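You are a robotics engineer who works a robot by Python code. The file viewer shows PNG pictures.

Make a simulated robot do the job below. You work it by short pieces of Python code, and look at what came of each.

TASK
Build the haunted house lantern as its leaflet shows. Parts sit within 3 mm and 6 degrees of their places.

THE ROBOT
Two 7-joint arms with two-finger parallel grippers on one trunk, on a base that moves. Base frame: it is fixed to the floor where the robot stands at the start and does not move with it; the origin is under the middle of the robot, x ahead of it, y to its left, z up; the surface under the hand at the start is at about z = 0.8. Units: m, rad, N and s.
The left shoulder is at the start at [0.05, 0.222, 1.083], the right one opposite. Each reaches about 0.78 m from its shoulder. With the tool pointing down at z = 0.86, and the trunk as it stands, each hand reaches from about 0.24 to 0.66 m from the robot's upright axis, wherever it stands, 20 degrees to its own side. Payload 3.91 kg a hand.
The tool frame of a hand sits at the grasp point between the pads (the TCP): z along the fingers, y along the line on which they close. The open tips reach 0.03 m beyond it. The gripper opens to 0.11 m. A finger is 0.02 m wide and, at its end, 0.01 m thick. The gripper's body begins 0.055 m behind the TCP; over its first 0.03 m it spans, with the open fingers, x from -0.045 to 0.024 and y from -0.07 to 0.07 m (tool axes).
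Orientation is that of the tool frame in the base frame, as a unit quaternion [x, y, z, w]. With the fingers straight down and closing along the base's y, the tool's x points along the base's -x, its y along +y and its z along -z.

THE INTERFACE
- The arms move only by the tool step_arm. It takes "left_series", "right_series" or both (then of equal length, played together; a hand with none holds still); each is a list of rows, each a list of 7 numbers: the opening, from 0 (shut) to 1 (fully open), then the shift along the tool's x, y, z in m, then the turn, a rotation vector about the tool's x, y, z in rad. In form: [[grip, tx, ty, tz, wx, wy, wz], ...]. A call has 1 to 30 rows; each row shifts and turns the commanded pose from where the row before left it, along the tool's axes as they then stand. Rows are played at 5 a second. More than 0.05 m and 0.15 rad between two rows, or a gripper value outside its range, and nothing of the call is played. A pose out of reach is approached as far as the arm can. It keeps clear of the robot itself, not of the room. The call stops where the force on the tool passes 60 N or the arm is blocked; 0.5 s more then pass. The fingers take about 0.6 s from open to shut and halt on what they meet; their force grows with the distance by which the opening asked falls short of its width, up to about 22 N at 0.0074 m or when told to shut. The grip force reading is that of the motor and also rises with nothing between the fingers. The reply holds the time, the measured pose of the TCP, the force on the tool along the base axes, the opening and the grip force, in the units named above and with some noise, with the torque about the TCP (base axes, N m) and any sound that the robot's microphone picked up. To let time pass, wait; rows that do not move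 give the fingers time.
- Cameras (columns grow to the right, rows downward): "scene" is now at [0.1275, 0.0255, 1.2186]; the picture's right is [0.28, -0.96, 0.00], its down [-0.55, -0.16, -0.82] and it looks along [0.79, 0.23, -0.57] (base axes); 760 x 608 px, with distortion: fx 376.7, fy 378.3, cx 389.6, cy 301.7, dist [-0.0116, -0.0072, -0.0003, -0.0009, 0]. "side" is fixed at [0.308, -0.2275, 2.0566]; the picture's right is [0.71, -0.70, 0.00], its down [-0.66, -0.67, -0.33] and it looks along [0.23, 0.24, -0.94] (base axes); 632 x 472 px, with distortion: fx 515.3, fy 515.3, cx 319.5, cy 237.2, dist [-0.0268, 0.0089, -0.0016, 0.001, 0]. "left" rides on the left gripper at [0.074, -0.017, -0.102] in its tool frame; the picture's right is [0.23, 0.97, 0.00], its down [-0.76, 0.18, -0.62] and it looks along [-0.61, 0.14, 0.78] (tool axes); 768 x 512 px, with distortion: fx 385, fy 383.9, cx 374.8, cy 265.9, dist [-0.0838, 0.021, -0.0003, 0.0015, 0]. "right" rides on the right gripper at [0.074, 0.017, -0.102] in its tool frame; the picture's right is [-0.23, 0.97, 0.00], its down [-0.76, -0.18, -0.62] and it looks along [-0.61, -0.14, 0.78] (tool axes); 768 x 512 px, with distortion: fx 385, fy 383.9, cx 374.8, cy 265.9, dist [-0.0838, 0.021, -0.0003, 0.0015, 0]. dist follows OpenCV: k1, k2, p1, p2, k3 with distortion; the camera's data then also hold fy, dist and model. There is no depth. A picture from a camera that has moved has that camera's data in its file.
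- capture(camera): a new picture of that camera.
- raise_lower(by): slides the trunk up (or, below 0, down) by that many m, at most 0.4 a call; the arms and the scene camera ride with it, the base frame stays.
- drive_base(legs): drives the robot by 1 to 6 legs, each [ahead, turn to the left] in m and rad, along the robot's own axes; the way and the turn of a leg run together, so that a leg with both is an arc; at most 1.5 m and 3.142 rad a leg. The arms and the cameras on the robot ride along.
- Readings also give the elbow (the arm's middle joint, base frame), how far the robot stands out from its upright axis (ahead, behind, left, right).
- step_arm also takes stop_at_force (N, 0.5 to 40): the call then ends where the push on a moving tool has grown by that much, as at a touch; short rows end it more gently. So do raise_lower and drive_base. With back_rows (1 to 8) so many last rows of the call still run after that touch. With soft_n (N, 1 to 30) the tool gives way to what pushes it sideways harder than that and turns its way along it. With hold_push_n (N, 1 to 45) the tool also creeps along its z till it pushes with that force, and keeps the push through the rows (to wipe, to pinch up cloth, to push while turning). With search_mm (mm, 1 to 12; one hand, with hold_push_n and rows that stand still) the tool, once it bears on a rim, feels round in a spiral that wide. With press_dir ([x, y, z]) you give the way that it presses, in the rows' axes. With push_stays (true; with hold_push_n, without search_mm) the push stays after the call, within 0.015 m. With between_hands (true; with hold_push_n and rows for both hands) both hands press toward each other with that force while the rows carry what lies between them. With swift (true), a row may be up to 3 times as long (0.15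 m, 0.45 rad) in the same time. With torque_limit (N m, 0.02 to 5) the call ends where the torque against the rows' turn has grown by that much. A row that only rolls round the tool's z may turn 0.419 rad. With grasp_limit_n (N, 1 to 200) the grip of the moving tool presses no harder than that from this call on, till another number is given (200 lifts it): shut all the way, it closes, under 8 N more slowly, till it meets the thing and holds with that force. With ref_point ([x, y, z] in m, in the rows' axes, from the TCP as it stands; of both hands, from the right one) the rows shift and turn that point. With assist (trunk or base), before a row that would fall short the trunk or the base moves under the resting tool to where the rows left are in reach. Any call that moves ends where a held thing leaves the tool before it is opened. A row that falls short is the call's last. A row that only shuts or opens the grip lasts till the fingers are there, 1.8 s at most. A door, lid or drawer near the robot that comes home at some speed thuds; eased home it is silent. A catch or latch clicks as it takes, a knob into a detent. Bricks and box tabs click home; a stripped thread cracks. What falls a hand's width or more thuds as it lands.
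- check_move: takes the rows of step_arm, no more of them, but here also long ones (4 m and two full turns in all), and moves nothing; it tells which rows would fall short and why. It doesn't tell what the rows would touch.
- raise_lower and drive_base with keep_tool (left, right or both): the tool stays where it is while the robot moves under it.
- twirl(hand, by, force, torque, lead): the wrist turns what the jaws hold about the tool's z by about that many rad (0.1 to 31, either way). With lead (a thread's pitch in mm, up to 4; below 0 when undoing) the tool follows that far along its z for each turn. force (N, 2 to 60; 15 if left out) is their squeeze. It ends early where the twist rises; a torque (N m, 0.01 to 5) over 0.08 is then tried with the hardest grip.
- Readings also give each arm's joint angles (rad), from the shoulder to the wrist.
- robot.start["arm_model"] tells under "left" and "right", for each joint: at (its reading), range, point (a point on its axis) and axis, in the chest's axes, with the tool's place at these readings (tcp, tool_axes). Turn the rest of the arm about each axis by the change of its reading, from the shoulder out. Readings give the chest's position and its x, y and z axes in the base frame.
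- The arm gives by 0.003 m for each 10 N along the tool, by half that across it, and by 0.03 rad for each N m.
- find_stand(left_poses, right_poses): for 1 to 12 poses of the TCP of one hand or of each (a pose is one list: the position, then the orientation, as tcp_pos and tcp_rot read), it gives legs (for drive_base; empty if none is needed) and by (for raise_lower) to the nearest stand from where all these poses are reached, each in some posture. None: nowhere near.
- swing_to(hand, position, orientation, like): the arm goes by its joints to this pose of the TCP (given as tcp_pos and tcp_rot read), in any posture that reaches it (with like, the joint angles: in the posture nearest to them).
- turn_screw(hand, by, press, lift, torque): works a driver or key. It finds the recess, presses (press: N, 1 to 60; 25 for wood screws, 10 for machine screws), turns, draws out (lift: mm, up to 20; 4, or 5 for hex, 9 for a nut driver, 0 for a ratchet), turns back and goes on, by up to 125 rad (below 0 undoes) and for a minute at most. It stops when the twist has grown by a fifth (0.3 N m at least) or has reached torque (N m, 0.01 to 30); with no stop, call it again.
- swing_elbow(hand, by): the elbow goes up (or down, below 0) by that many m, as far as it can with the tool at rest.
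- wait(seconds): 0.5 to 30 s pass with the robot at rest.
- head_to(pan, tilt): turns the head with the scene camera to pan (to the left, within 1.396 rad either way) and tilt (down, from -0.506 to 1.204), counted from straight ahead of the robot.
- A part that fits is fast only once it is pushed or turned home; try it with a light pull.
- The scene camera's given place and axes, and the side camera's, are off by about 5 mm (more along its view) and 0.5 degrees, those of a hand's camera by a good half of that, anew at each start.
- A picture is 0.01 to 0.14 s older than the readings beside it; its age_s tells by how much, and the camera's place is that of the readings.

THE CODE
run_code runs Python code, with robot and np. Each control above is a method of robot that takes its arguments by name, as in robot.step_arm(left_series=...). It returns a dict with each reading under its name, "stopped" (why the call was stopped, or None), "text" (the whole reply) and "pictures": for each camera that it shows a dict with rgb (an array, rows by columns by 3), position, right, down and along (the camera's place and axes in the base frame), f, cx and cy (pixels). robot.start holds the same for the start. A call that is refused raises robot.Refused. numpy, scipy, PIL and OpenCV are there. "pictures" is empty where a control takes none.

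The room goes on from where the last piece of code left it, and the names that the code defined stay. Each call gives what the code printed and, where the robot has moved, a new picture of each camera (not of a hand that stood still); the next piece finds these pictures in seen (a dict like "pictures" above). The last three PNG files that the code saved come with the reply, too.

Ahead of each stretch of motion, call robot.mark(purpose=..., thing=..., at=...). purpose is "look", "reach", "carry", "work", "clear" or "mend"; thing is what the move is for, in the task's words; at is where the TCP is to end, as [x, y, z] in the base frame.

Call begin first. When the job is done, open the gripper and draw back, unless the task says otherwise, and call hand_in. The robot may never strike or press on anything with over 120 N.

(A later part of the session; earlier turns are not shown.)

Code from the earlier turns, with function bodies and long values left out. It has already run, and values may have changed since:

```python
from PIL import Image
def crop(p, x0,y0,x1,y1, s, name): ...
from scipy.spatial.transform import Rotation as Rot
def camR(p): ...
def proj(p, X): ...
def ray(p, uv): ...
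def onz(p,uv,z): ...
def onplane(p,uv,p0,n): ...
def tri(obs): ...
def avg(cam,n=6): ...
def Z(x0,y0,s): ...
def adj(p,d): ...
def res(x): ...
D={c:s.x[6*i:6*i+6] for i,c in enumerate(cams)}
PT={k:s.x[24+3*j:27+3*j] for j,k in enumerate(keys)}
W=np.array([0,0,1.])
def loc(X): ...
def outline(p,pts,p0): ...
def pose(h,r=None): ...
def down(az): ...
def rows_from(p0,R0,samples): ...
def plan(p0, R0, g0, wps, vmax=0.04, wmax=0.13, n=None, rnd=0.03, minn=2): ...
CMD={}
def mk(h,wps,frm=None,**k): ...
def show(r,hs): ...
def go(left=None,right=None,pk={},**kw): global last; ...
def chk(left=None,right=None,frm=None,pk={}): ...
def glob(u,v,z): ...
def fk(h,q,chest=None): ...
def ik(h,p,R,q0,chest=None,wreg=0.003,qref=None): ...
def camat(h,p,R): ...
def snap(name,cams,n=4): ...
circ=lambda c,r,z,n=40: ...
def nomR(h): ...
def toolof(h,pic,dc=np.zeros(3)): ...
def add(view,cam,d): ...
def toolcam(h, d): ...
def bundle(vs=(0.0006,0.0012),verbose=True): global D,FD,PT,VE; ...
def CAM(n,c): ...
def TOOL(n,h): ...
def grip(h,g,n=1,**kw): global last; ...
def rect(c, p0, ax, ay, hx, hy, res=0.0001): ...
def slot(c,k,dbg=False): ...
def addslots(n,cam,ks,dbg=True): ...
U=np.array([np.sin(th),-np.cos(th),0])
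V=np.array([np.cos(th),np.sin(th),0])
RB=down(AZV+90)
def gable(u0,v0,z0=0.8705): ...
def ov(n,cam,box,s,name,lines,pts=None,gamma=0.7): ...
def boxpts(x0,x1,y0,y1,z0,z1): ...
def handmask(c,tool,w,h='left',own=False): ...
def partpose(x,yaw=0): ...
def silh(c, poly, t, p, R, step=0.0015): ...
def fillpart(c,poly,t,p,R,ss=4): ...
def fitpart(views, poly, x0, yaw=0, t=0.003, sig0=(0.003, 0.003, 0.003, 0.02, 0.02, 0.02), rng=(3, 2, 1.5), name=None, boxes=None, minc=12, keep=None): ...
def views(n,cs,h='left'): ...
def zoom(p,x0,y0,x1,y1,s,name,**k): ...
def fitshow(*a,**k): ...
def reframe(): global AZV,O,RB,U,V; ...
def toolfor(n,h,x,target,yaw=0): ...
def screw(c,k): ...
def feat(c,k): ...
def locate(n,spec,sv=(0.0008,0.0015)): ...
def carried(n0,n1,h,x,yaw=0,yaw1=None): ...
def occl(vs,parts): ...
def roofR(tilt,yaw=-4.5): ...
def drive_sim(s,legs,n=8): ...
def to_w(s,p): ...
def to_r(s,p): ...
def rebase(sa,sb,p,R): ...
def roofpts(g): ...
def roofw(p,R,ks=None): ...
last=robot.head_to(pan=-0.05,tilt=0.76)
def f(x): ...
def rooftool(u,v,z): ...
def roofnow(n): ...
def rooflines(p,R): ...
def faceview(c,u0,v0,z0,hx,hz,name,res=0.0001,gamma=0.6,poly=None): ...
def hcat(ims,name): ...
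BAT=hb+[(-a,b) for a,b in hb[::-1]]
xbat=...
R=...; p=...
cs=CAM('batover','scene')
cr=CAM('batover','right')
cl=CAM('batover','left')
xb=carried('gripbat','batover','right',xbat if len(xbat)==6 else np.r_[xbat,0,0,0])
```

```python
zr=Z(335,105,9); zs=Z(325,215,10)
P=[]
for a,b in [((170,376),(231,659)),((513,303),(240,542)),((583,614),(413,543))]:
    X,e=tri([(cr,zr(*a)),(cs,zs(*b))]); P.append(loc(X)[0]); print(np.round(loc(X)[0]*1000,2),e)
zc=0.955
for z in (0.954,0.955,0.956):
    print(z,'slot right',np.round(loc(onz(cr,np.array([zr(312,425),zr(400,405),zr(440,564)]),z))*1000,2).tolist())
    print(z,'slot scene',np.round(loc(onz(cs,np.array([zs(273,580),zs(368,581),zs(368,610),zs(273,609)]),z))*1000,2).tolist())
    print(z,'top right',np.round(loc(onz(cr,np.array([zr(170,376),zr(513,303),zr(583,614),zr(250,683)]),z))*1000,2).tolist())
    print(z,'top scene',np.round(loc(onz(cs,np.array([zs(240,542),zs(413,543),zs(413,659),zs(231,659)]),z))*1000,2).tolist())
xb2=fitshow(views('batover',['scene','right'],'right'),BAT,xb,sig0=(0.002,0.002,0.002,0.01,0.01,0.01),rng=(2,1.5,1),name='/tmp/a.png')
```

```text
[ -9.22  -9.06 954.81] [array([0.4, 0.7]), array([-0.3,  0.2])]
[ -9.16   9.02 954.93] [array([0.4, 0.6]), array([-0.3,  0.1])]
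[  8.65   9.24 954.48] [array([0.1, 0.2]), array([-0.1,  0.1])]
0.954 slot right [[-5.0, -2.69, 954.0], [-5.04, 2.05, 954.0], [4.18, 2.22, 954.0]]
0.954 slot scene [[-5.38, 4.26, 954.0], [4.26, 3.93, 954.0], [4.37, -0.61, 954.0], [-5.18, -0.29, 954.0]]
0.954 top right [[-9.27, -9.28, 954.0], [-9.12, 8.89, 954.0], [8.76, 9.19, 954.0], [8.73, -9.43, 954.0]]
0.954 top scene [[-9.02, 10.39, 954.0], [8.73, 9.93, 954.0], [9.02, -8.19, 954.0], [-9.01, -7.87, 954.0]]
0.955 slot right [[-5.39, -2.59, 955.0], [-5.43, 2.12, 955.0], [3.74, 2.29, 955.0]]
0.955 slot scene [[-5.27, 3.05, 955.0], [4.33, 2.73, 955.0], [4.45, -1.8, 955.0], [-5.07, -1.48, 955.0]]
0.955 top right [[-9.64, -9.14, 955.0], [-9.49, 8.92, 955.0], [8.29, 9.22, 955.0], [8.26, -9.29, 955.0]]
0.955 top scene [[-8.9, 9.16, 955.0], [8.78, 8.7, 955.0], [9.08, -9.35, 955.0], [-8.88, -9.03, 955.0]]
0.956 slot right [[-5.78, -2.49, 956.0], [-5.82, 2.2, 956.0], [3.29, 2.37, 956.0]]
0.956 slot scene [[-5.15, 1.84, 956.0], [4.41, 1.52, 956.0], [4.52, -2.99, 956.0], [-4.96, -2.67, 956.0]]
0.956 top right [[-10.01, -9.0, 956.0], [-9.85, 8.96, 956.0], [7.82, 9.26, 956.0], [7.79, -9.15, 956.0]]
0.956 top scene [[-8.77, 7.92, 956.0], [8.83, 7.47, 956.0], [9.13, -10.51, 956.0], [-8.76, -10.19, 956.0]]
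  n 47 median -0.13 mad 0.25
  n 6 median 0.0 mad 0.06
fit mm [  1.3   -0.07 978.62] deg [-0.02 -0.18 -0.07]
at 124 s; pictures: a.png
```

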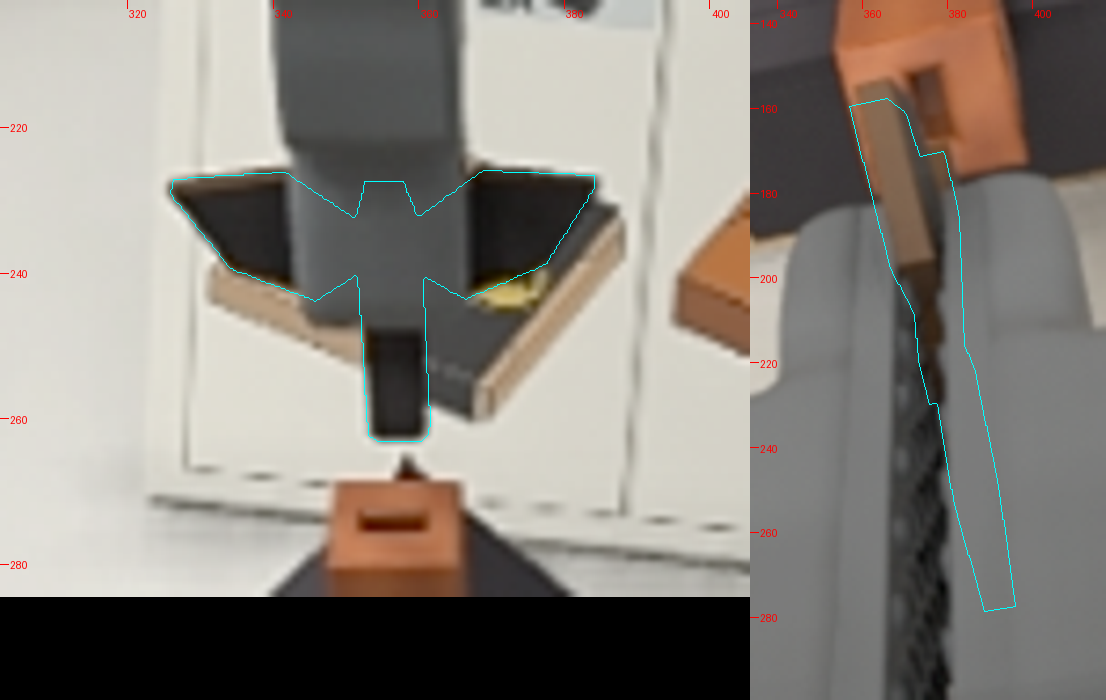

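```python
for v in (-2.5,-1.5,-0.5):
    print(v,'stem scene',np.round(loc(onplane(cs,np.array([zs(290,470),zs(365,470),zs(327,484),zs(283,335),zs(362,335)]),glob(0,v/1000,0.97),V))*1000,2).tolist())
for u in (-5,-4,-3):
    print(u,'stem right',np.round(loc(onplane(cr,np.array([zr(413,566),zr(423,650)]),glob(u/1000,0,0.97),U))*1000,2).tolist())
for u in (-27,-26,-25):
    print(u,'wing tip right',np.round(loc(onplane(cr,np.array([zr(218,455),zr(290,434),zr(308,838),zr(385,820)]),glob(u/1000,0,0.97),U))*1000,2).tolist())
for v in (-1.5,):
    print(v,'wing scene',np.round(loc(onplane(cs,np.array([zs(13,137),zs(601,132)]),glob(0,v/1000,0.97),V))*1000,2).tolist())
p,R=TOOL('batover','right'); print(np.round(loc(p)[0]*1000,2),(RB.inv()*R).as_rotvec())
```

```text
-2.5 stem scene [[-2.29, -2.5, 973.28], [4.95, -2.5, 973.19], [1.19, -2.5, 971.53], [-2.04, -2.5, 989.19], [5.35, -2.5, 989.11]]
-1.5 stem scene [[-2.37, -1.5, 972.5], [4.89, -1.5, 972.41], [1.12, -1.5, 970.74], [-2.12, -1.5, 988.47], [5.29, -1.5, 988.38]]
-0.5 stem scene [[-2.46, -0.5, 971.72], [4.83, -0.5, 971.62], [1.05, -0.5, 969.95], [-2.21, -0.5, 987.74], [5.24, -0.5, 987.66]]
-5 stem right [[-5.0, 2.45, 974.27], [-5.0, 2.79, 983.55]]
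-4 stem right [[-4.0, 2.27, 972.01], [-4.0, 2.61, 981.43]]
-3 stem right [[-3.0, 2.08, 969.75], [-3.0, 2.43, 979.31]]
-27 wing tip right [[-27.0, -0.35, 1011.09], [-27.0, 2.27, 1010.61], [-27.0, 3.26, 1040.84], [-27.0, 5.51, 1040.7]]
-26 wing tip right [[-26.0, -0.69, 1008.55], [-26.0, 1.99, 1008.06], [-26.0, 3.01, 1038.95], [-26.0, 5.3, 1038.81]]
-25 wing tip right [[-25.0, -1.02, 1006.01], [-25.0, 1.71, 1005.51], [-25.0, 2.75, 1037.05], [-25.0, 5.09, 1036.91]]
-1.5 wing scene [[-25.07, -1.5, 1010.43], [27.8, -1.5, 1010.48]]
[  -0.04    0.7  1025.31] [ 0.0001  0.0009 -0.0004]
at 124 s; pictures: none, as the robot has not moved
```

```python
p,R=TOOL('batover','right'); CMD['right']=(p,R)
tgt=p-0.0010*U-0.0009*V-0.012*W
robot.mark(purpose='carry',thing='bat',at=(tgt-0.011*W).tolist())
go(right=[(tgt,R,0.0)],pk=dict(vmax=0.004,rnd=0))
snap('batnear',['right','scene'])
locate('batnear',{'scene':['fence','tomb','tree','sNL','sNR'],'right':['fence','sNR','sFR']})
cs=CAM('batnear','scene'); cr=CAM('batnear','right')
zoom(cr,335,115,415,215,9,'/tmp/a.png',gamma=0.6,step=10)
zoom(cs,325,225,395,305,10,'/tmp/b.png',gamma=0.6,step=10)
print(np.round(loc(TOOL('batnear','right')[0])[0]*1000,2))
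```

```text
right pos [0.5073 0.0428 1.0142] loc [   1.1   -1.7 1014.2] az 111.35 z [-0.0011 -0.0017 -1.    ] w 0.0024 gf 22.1 F [0.4, -0.1, -0.9]  T [0.02, 0.0, -0.01] q [1.806, 0.19, -1.459, 1.511, -1.346, 1.737, -0.199]
t 125.7 stopped None chest [0.1256, -0.1265, 1.081] ["right joints allow a turn about the tool's z of: [3.84, -2.793]"]
right cam in tool [ 0.0755  0.0168 -0.1001] [-0.6058 -0.1392  0.7834] fk-reading [-0.0008  0.0024  0.    ]
scene [-0.2 -0.4  0.4  0.6 -0.   0.1] res {'fence': 0.08, 'tomb': 0.13, 'tree': 0.2, 'sNL': 0.22, 'sNR': 0.51}
right [ 0.4  0.4 -1.  -0.4  0.1  1. ] res {'fence': 0.11, 'sNR': 0.13, 'sFR': 0.35}
[  -0.73   -1.14 1013.19]
at 126 s; pictures: scene, right, side, a.png, b.png
```

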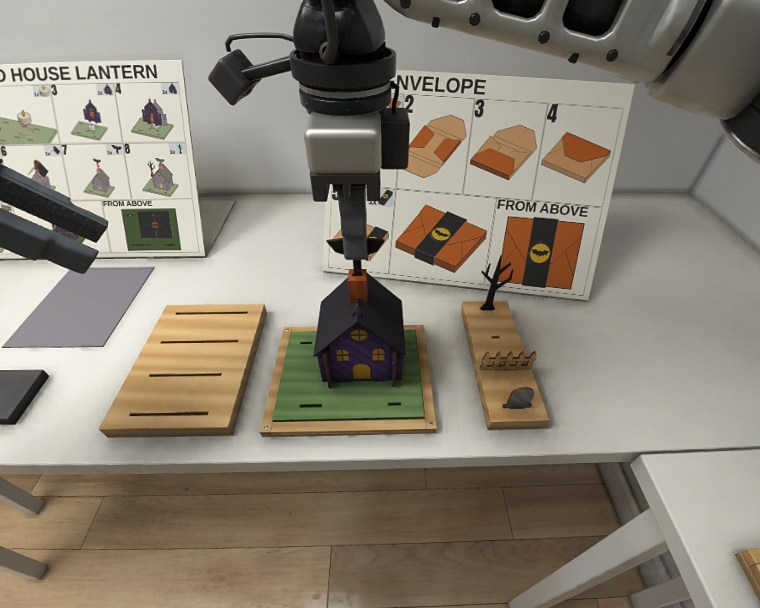

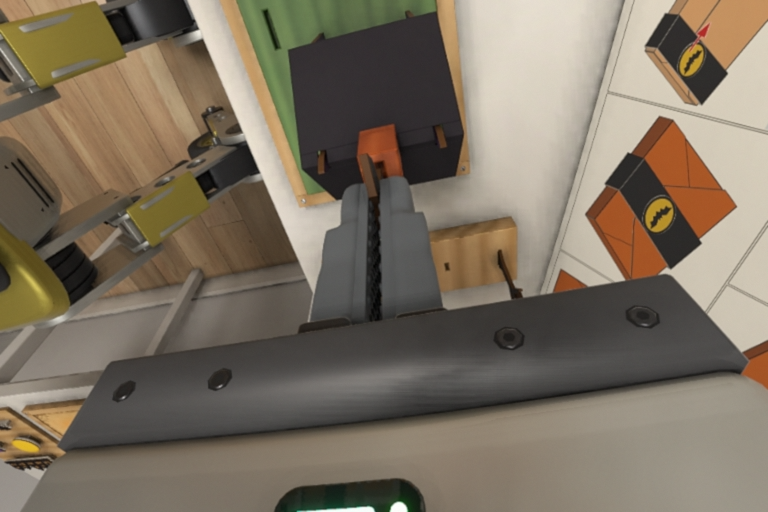

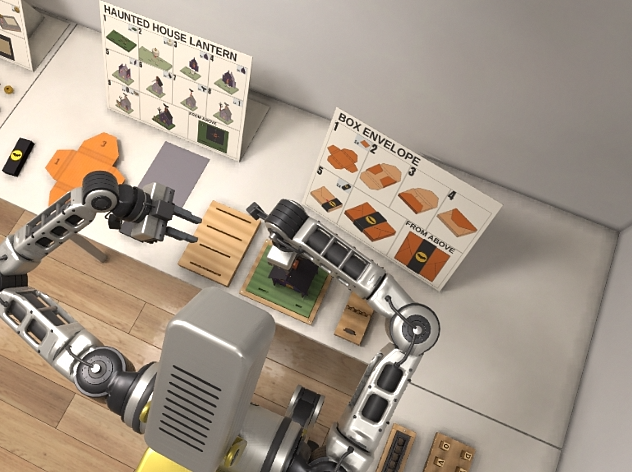

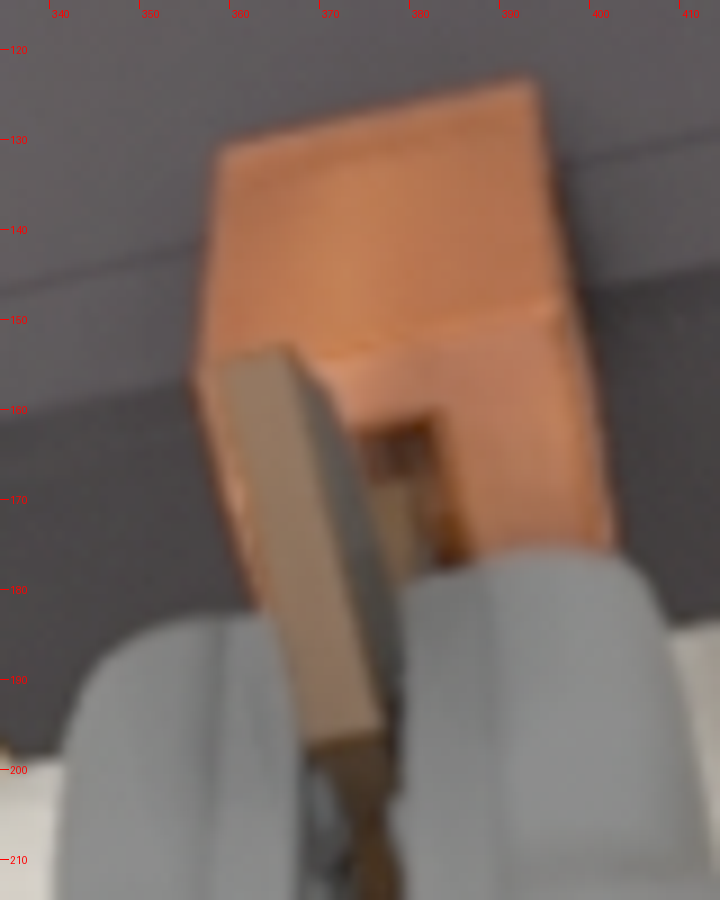

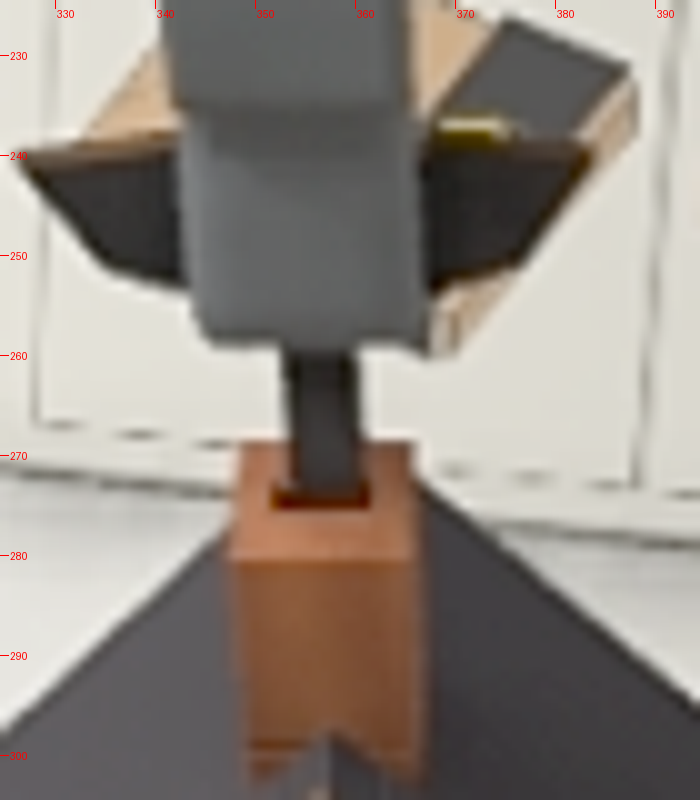

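```python
p,R=TOOL('batnear','right'); CMD['right']=(p,R)
p1=p-0.0006*U+0.0004*V-0.002*W
p2=p1-0.013*W
go(right=[(p1,R,0.0),(p2,R,0.0)],pk=dict(vmax=0.002,rnd=0),stop_at_force=5)
print(last['text'][:600])
snap('batin',['right','scene'])
locate('batin',{'scene':['fence','tomb','tree','sNL','sNR'],'right':['fence','sNR','sFR']})
cs=CAM('batin','scene'); cr=CAM('batin','right')
zoom(cr,335,115,415,215,9,'/tmp/a.png',gamma=0.6,step=10)
zoom(cs,325,225,395,305,10,'/tmp/b.png',gamma=0.6,step=10)
print(np.round(loc(TOOL('batin','right')[0])[0]*1000,2))
```

```text
right pos [0.5076 0.0446 1.0037] loc [  -0.5   -0.8 1003.7] az 111.35 z [-0.0011 -0.0017 -1.    ] w 0.0024 gf 22.2 F [0.3, -0.1, 0.8]  T [0.02, 0.01, 0.0] q [1.787, 0.19, -1.471, 1.518, -1.363, 1.719, -0.197]
t 128.2 stopped stopped in row 10 (right hand): the force on the tool changed by as much as was asked; the commanded pose now lies on the row's line, as far along as the tool got chest [0.1256, -0.1265, 1.081] ["right joints allow a turn about the tool's z of: [3.84, -2.793]", "stopped in row 10 (right hand): the force on the tool changed by as much as was asked; the commanded pose now lies on the row's line, as far along as the tool got"]
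t: 128.2
left_tcp_pos: [0.3849, 0.2362, 1.0451]
left_tcp_rot: [0.411, 0.84, -0.152, 0.32]
left_ft_force: [0.3, 0.1, 0.7]
left_ft_torque: [0.01, 0.01, -0.01]
left_gripper_width: 0.0324
left_grip_force: 0.0
left_joint angles: [1.428, 1.386, -1.031, 2.046, 2.138, -1.328, -0.59]
left_elbow: [0.0429, 0.3916, 1.0782]
right_tcp_pos: [0.5076, 0.0446, 1.0037]
right_tcp_rot: [0.564, 0.826, -0.001, 0.0]
right_ft_force: [0.3, -0.1, 0.8]
right_ft_torque: [0.02, 0.01, 0.0]
right_gripper_width: 0.0024
right_grip_force: 22.2
right_joint angles: [1.787, 0.19, -1.471, 1.518, -1.363, 1.719, -0.197]
right_elbow: 
right cam in tool [ 0.0742  0.0172 -0.0993] [-0.6054 -0.1394  0.7836] fk-reading [-0.0004  0.0021 -0.0004]
scene [-0.1 -0.4  0.3  0.6  0.   0.1] res {'fence': 0.04, 'tomb': 0.08, 'tree': 0.17, 'sNL': 0.21, 'sNR': 0.46}
right [ 0.1  0.2 -1.5 -0.1 -0.   0. ] res {'fence': 0.04, 'sNR': 0.29, 'sFR': 0.28}
[  -1.61   -0.12 1002.17]
at 128 s; pictures: scene, right, side, a.png, b.png
```

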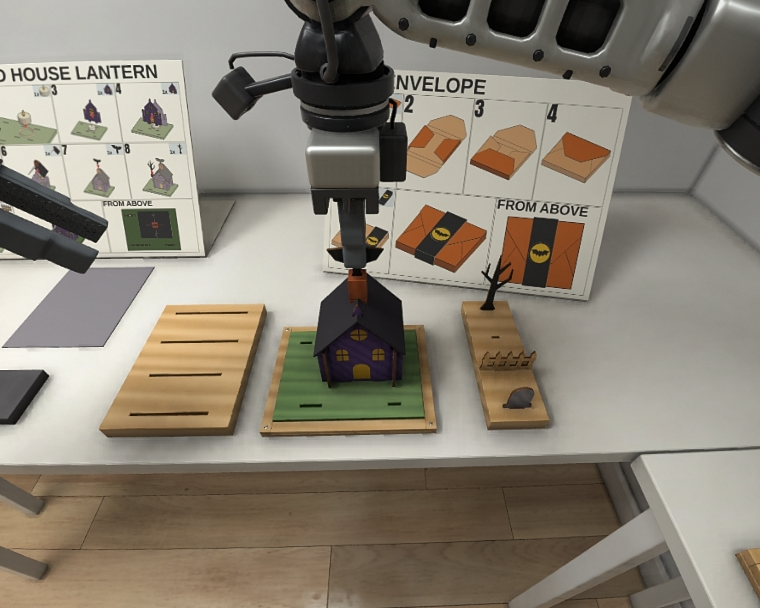

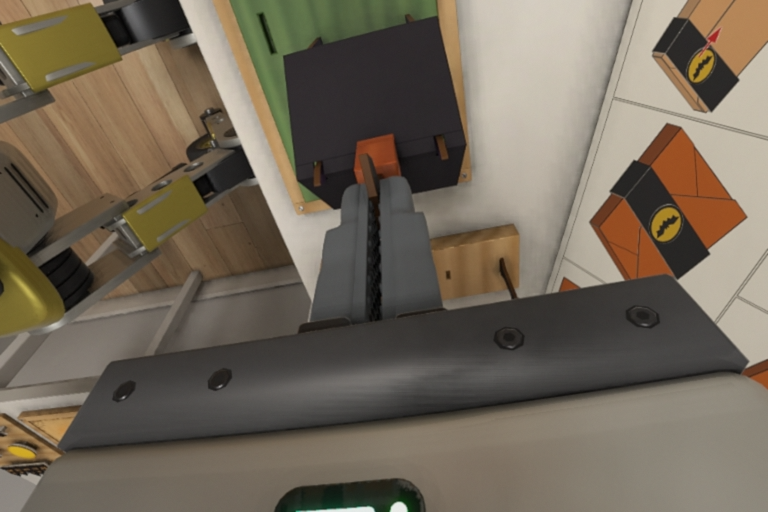

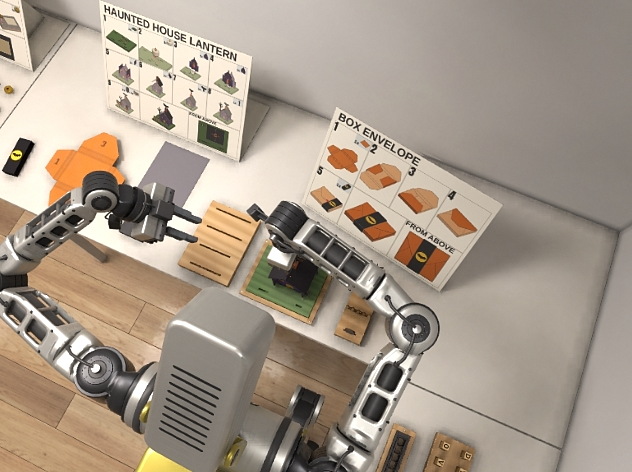

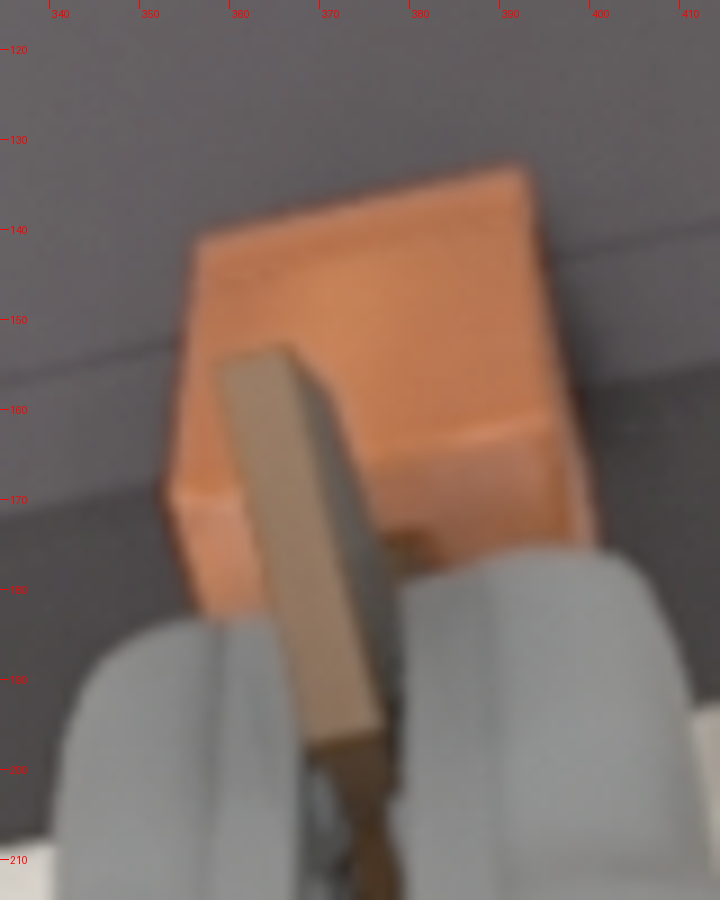

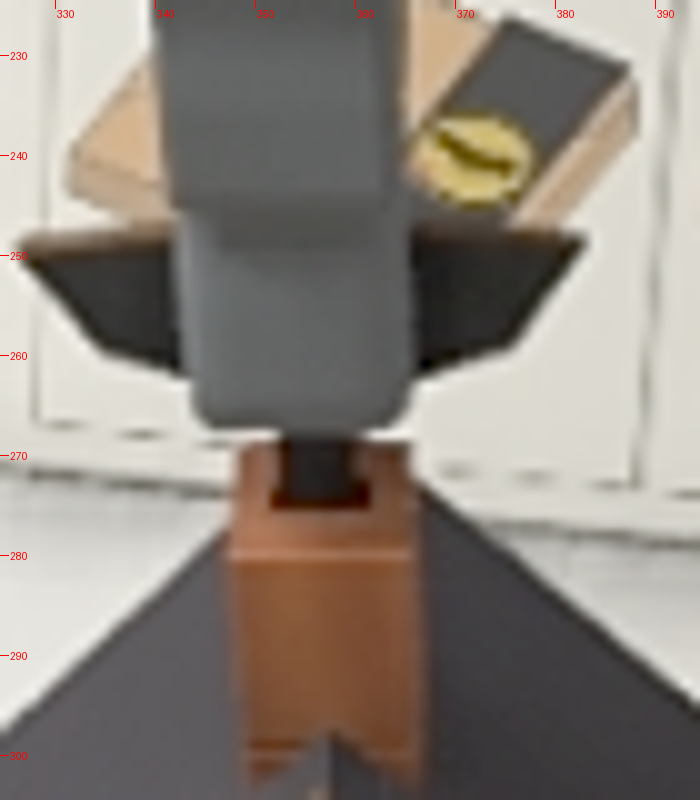

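```python
cs=CAM('batin','scene')
print('leaflet bottom',np.round(loc(onz(cs,np.array([(323,272),(590,299)]),0.8))*1000))
sd=seen['side']
print([k for k in D.keys()])
try:
    csd=adj(sd,D['side'])
except Exception as e:
    print(e); csd=sd
for a,b in [((634,85),(502,205)),((590,299),(441,291))]:
    X,e=tri([(cs,a),(csd,b)]); print(np.round(loc(X)[0]*1000),e)
X=onz(csd,np.array([(338,107)]),1.0); print(np.round(loc(X)*1000))
def lean(deg): return Rot.from_rotvec(V*np.radians(deg))*RB
print(np.round(np.c_[U,V,W].T@lean(-8).apply([0,0,1]),3), np.round(np.c_[U,V,W].T@RB.apply([1,0,0]),3))
```

```text
leaflet bottom [[-70. 192. 800.]
 [350. 120. 800.]]
['scene', 'side', 'left', 'right']
[ 370.  260. 1063.] [array([0.4, 0.1]), array([-0.1, -0.3])]
[348. 116. 803.] [array([0.5, 0.3]), array([-0.1, -0.3])]
[[ -53.  380. 1000.]]
[ 0.139 -0.    -0.99 ] [-1. -0.  0.]
at 128 s; pictures: none, as the robot has not moved
```

```python
p,R=TOOL('batin','right'); CMD['right']=(p,R)
RT=lean(-8)
hov=glob(0.1665,0.0825,0.958)
wps=[(p+0.032*W,R,0.2),(glob(0.07,0.03,1.035),lean(-3),0.2),(glob(0.155,0.078,0.995),RT,0.2),(hov,RT,0.2)]
robot.mark(purpose='clear',thing='bat',at=(p+0.032*W).tolist())
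grip('right',0.17)
CMD['right']=(p,R)
chk(right=wps)
snap('batfree',['right','scene'])
cs=CAM('batfree','scene'); cr=CAM('batfree','right')
zoom(cr,315,115,435,235,7,'/tmp/a.png',gamma=0.6,step=10)
zoom(cs,315,225,405,305,10,'/tmp/b.png',gamma=0.6,step=10)
```

```text
right pos [0.5076 0.0447 1.0036] loc [  -0.6   -0.7 1003.6] az 111.35 z [-0.0011 -0.0017 -1.    ] w 0.0188 gf 0.1 F [-0.6, -0.6, -0.2] [0.13, -0.19, 0.28] T [-0.01, -0.01, -0.01] q [1.787, 0.19, -1.471, 1.52, -1.363, 1.719, -0.197]
t 128.8 stopped None chest [0.1256, -0.1264, 1.081] ["right joints allow a turn about the tool's z of: [3.84, -2.793]"]
right 8 every row is in reach
right cam in tool [ 0.0742  0.0171 -0.0993] [-0.6056 -0.1394  0.7835] fk-reading [-0.0009  0.002  -0.0005]
at 129 s; pictures: scene, right, side, a.png, b.png
```

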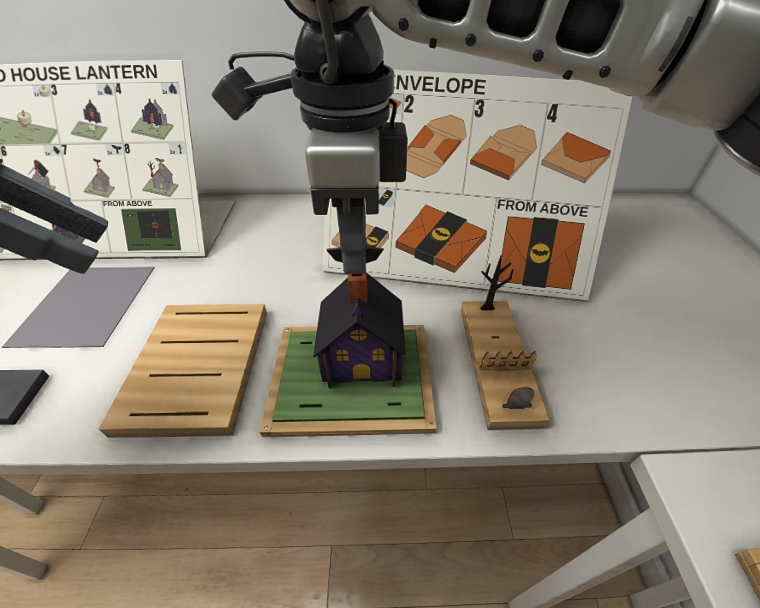

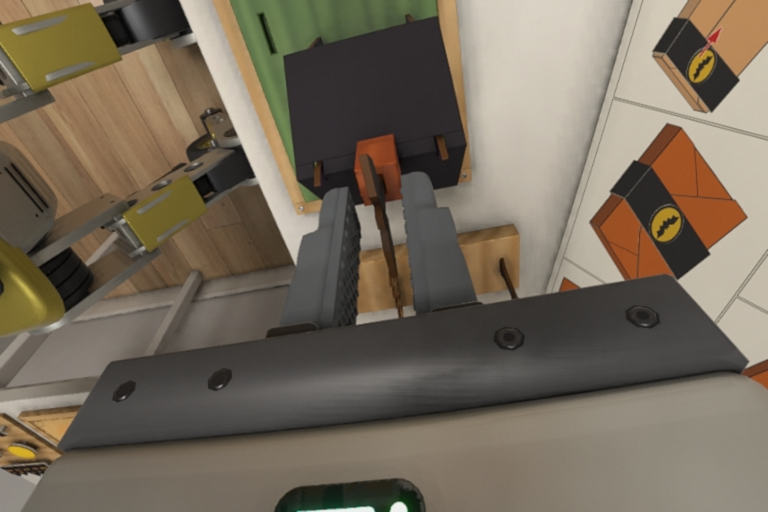

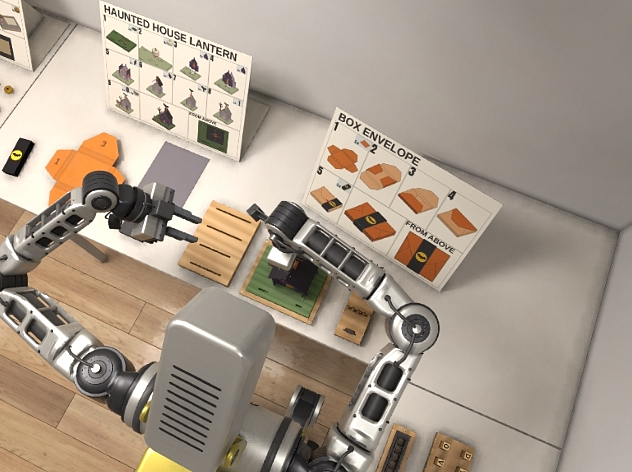

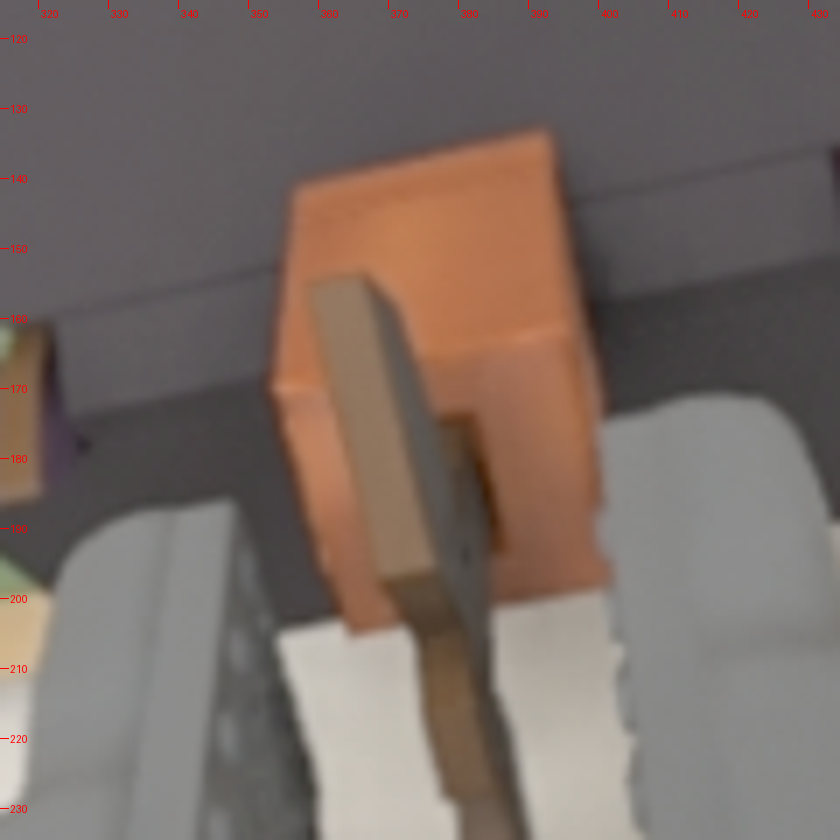

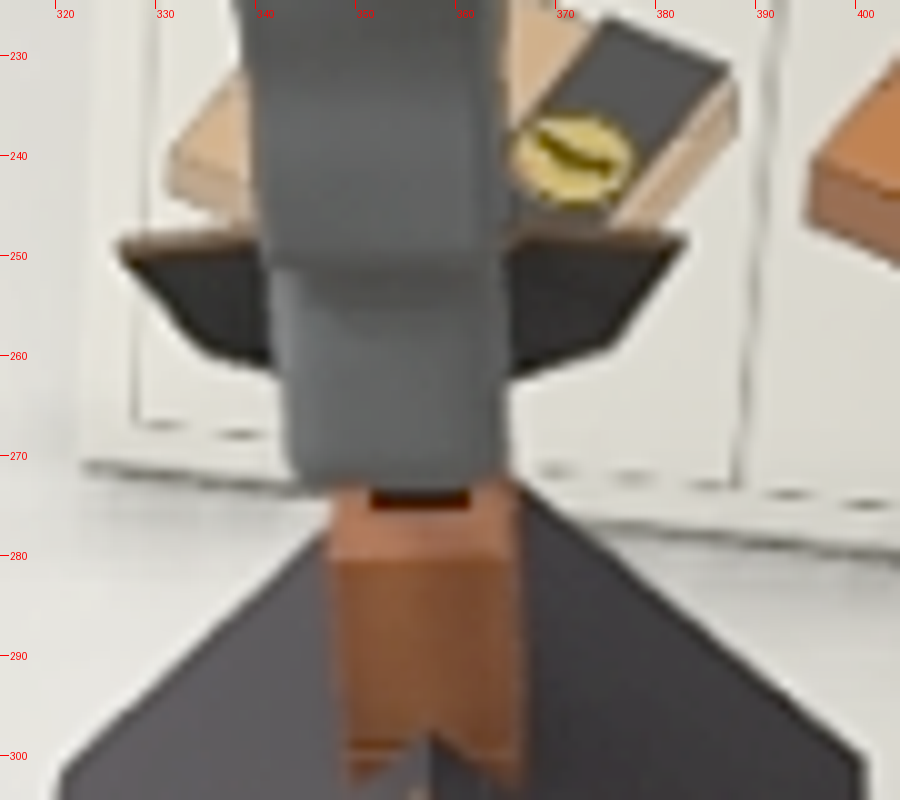

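```python
p,R=CMD['right']
robot.mark(purpose='reach',thing='tree',at=glob(0.173,0.0825,0.895).tolist())
wps=[(p+0.034*W,R,0.2),(glob(0.05,0.006,1.038),lean(-2),0.2),(glob(0.155,0.078,1.0),RT,0.2),(hov,RT,0.2)]
go(right=wps,pk=dict(vmax=0.03,rnd=0.015))
snap('overtree',['left','right','scene'])
for c in ['left','right','scene']:
    cc=CAM('overtree',c)
    print(c,{k:np.round(proj(cc,PT[k][None])[0]).tolist() for k in ['tree','fence','tomb','sNL','sNR','sFL','sFR']})
cs=CAM('overtree','scene'); cr=CAM('overtree','right')
zoom(cr,315,85,455,245,6,'/tmp/a.png',gamma=0.6,step=10)
zoom(cs,455,215,555,325,9,'/tmp/b.png',gamma=0.6,step=10)
```

```text
right pos [ 0.6462 -0.0807  0.9587] loc [166.6  82.8 958.7] az 111.26 z [ 0.0488 -0.1301 -0.9903] w 0.0221 gf 0.1 F [-0.2, 0.1, 0.0]  T [-0.01, 0.0, 0.02] q [1.758, 0.515, -1.634, 1.461, -1.489, 1.731, -0.611]
t 131.4 stopped None chest [0.1265, -0.1273, 1.0812] ["right joints allow a turn about the tool's z of: [3.665, -2.269]"]
left cam in tool [ 0.0737 -0.0164 -0.1018] [-0.6056  0.1414  0.7832] fk-reading [ 0.0001 -0.001  -0.0007]
right cam in tool [ 0.0729  0.0176 -0.1006] [-0.6054 -0.1417  0.7833] fk-reading [ 0.0001 -0.0009 -0.0003]
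left {'tree': [414.0, 44.0], 'fence': [309.0, 8.0], 'tomb': [282.0, 71.0], 'sNL': [299.0, -56.0], 'sNR': [254.0, 79.0], 'sFL': [460.0, 34.0], 'sFR': [367.0, 124.0]}
right {'tree': [-6117.0, -15388.0], 'fence': [-2587.0, -3291.0], 'tomb': [-26.0, -128.0], 'sNL': [-40895.0, -47367.0], 'sNR': [20.0, -3.0], 'sFL': [-79029.0, -255886.0], 'sFR': [270.0, -94.0]}
scene {'tree': [306.0, 342.0], 'fence': [310.0, 405.0], 'tomb': [394.0, 403.0], 'sNL': [265.0, 426.0], 'sNR': [430.0, 423.0], 'sFL': [287.0, 329.0], 'sFR': [419.0, 327.0]}
at 131 s; pictures: scene, right, side, a.png, b.png
```

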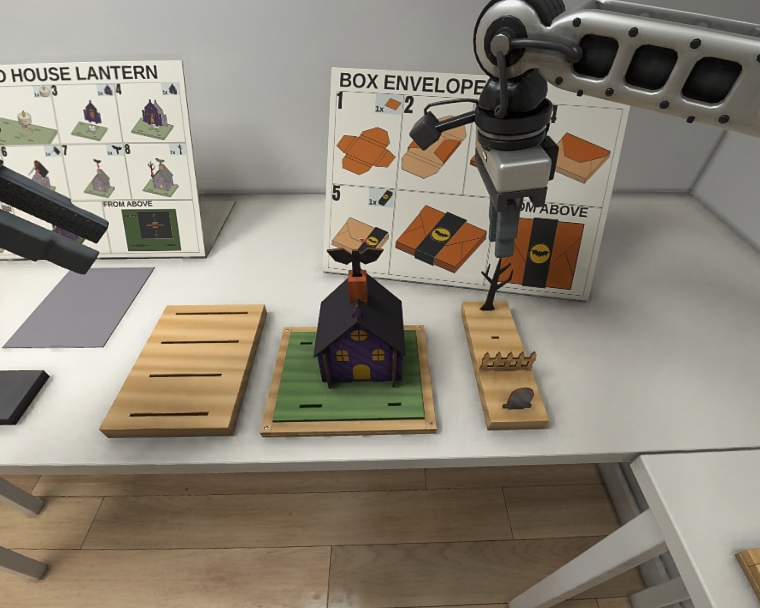

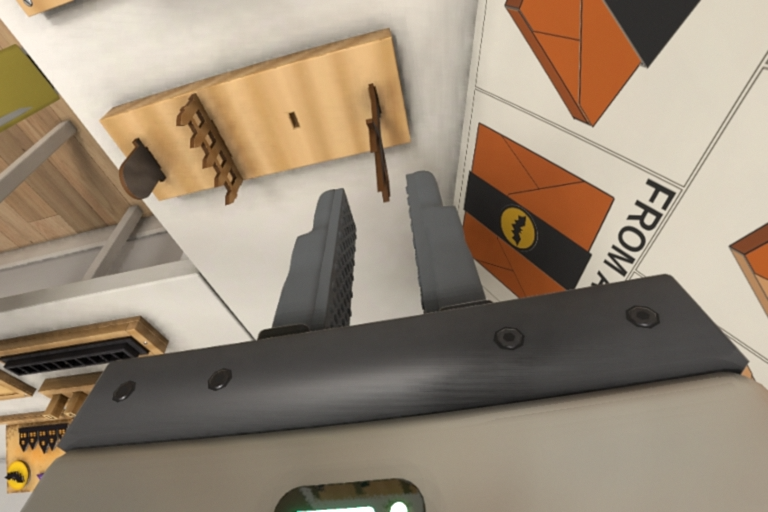

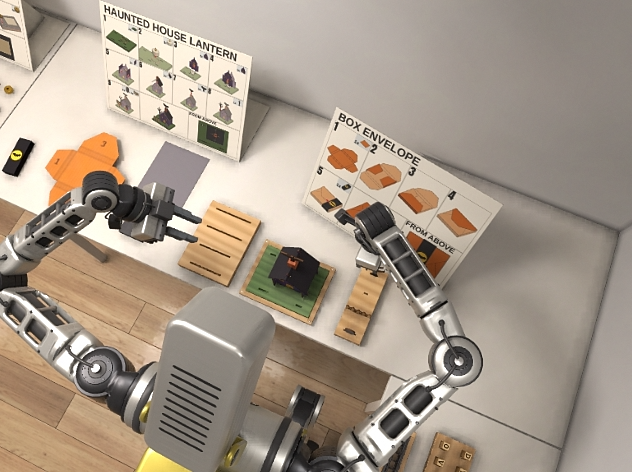

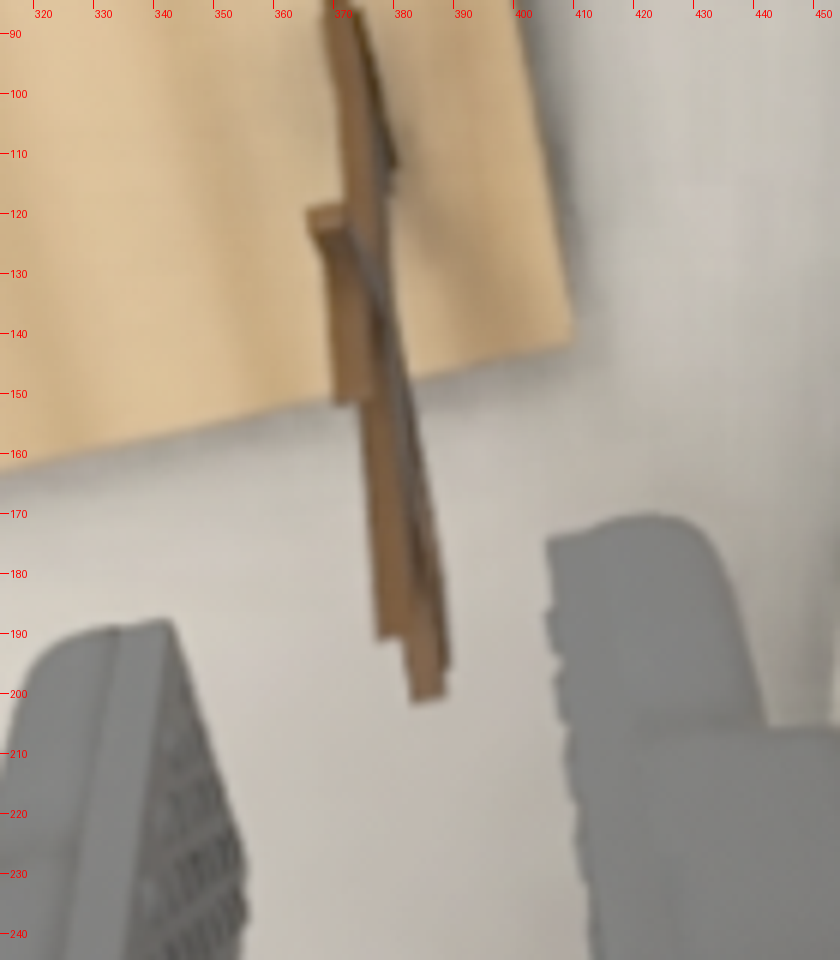

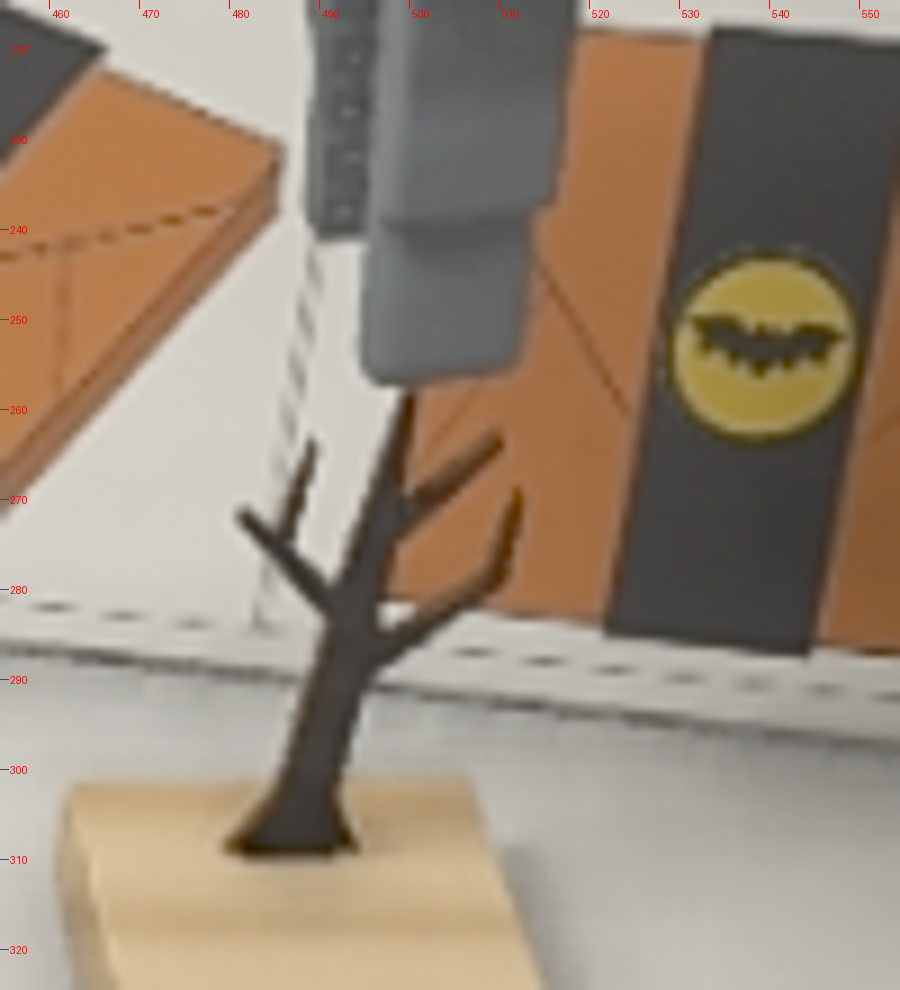

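```python
locate('overtree',{'scene':['fence','tomb','tree','sNL','sNR'],'left':['tree','tomb','sNR','sFL']})
cs=CAM('overtree','scene'); cr=CAM('overtree','right')
faceview(cs,0.1753,0.082,0.865,0.032,0.055,'/tmp/a.png',res=0.00011)
zoom(cr,90,20,430,230,3.5,'/tmp/b.png',gamma=0.8,step=20)
print(np.round(loc(TOOL('overtree','right')[0])[0]*1000,2))
```

```text
scene [-0.1 -0.4  0.4  0.6  0.1  0.2] res {'fence': 0.12, 'tomb': 0.21, 'tree': 0.2, 'sNL': 0.32, 'sNR': 0.39}
left [-0.8 -0.2  0.4  0.2 -0.7  0. ] res {'tree': 0.07, 'tomb': 0.47, 'sNR': 0.39, 'sFL': 0.16}
[167.77  83.32 957.33]
at 131 s; pictures: a.png, b.png
```

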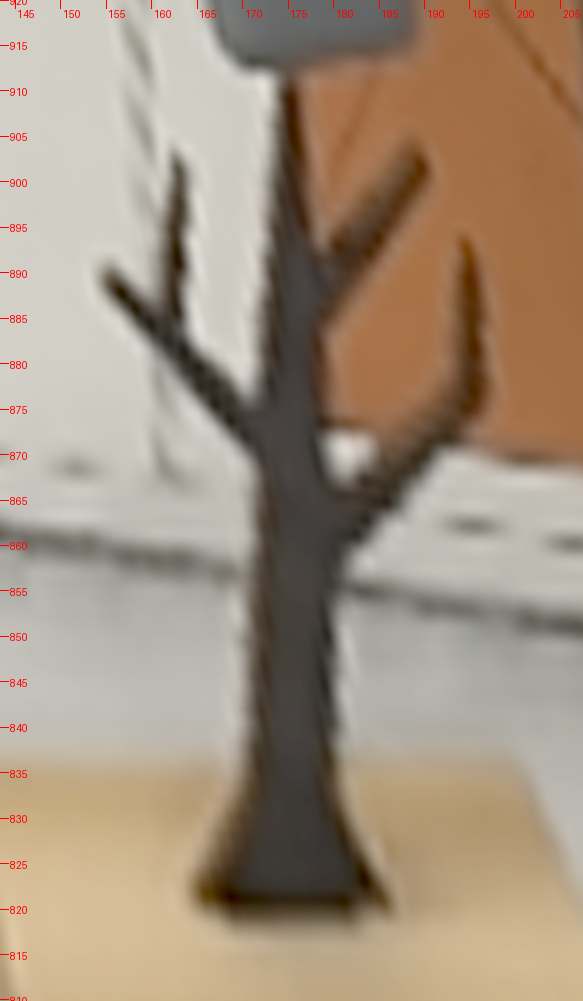

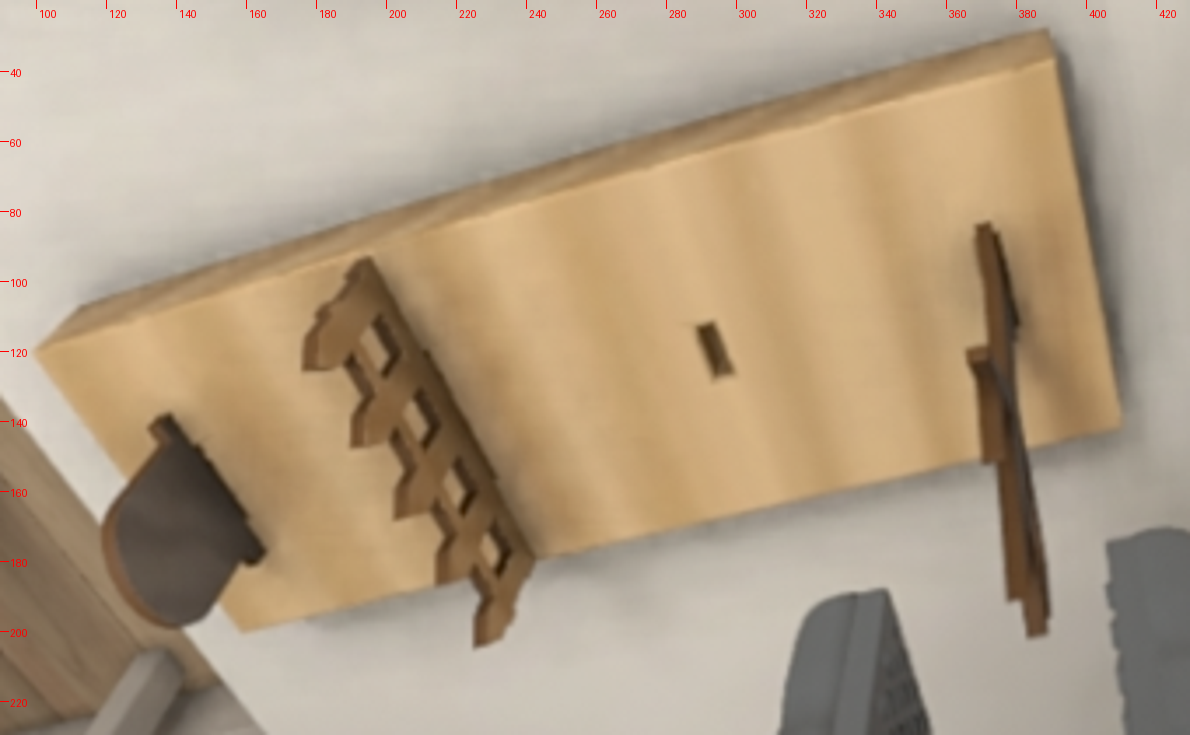

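```python
TREE=[(7,-7),(7,0),(10.3,0),(5,10),(4.2,30),(4,37),(20.8,55),(20.8,60),(19.7,72),(18.3,57.5),(3.5,44),(3,63),(14.8,81),(13.3,82.5),(2.3,69.5),(0.6,93),(-0.3,93),(-2.8,55),(-11,62),(-11.7,81),(-13.2,64),(-19.5,69.5),(-20.5,68.5),(-3.3,49.5),(-4.2,30),(-5,10),(-10.3,0),(-7,0),(-7,-7),(-6,-8),(6,-8)]
zb=Z(90,20,3.5)
print('bat slot',np.round(loc(onz(cr,np.array([zb(715,349)]),0.8193))*1000,2))
print('rack',np.round(loc(onz(cr,np.array([zb(33,351),zb(1056,58),zb(1121,428),zb(243,632)]),0.8193))*1000,2))
kp=lambda p:p[:,2]>0.5
x0=np.r_[0.1753,0.0825,0.8195,0,0,0]
print('scene'); xs_=fitshow(views('overtree',['scene'],'right'),TREE,x0,keep=kp,sig0=(0.002,0.002,0.0003,0.01,0.01,0.003),rng=(2,1.5,1),name='/tmp/a.png')
print('right'); xr_=fitshow(views('overtree',['right'],'right'),TREE,x0,keep=kp,sig0=(0.002,0.002,0.0005,0.02,0.01,0.01),rng=(3,2,1),name='/tmp/b.png')
```

```text
bat slot [[176.38  32.1  819.3 ]]
rack [[144.17 -87.06 819.3 ]
 [143.93 100.33 819.3 ]
 [209.35  99.86 819.3 ]
 [209.23 -87.22 819.3 ]]
scene
  n 179 median -0.01 mad 0.22
fit mm [176.1   83.4  819.56] deg [ 0.75 -0.73 -0.07]
right
  n 94 median 0.02 mad 0.12
fit mm [176.78  83.35 819.47] deg [-0.04 -0.44 -0.11]
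at 131 s; pictures: a.png, b.png
```

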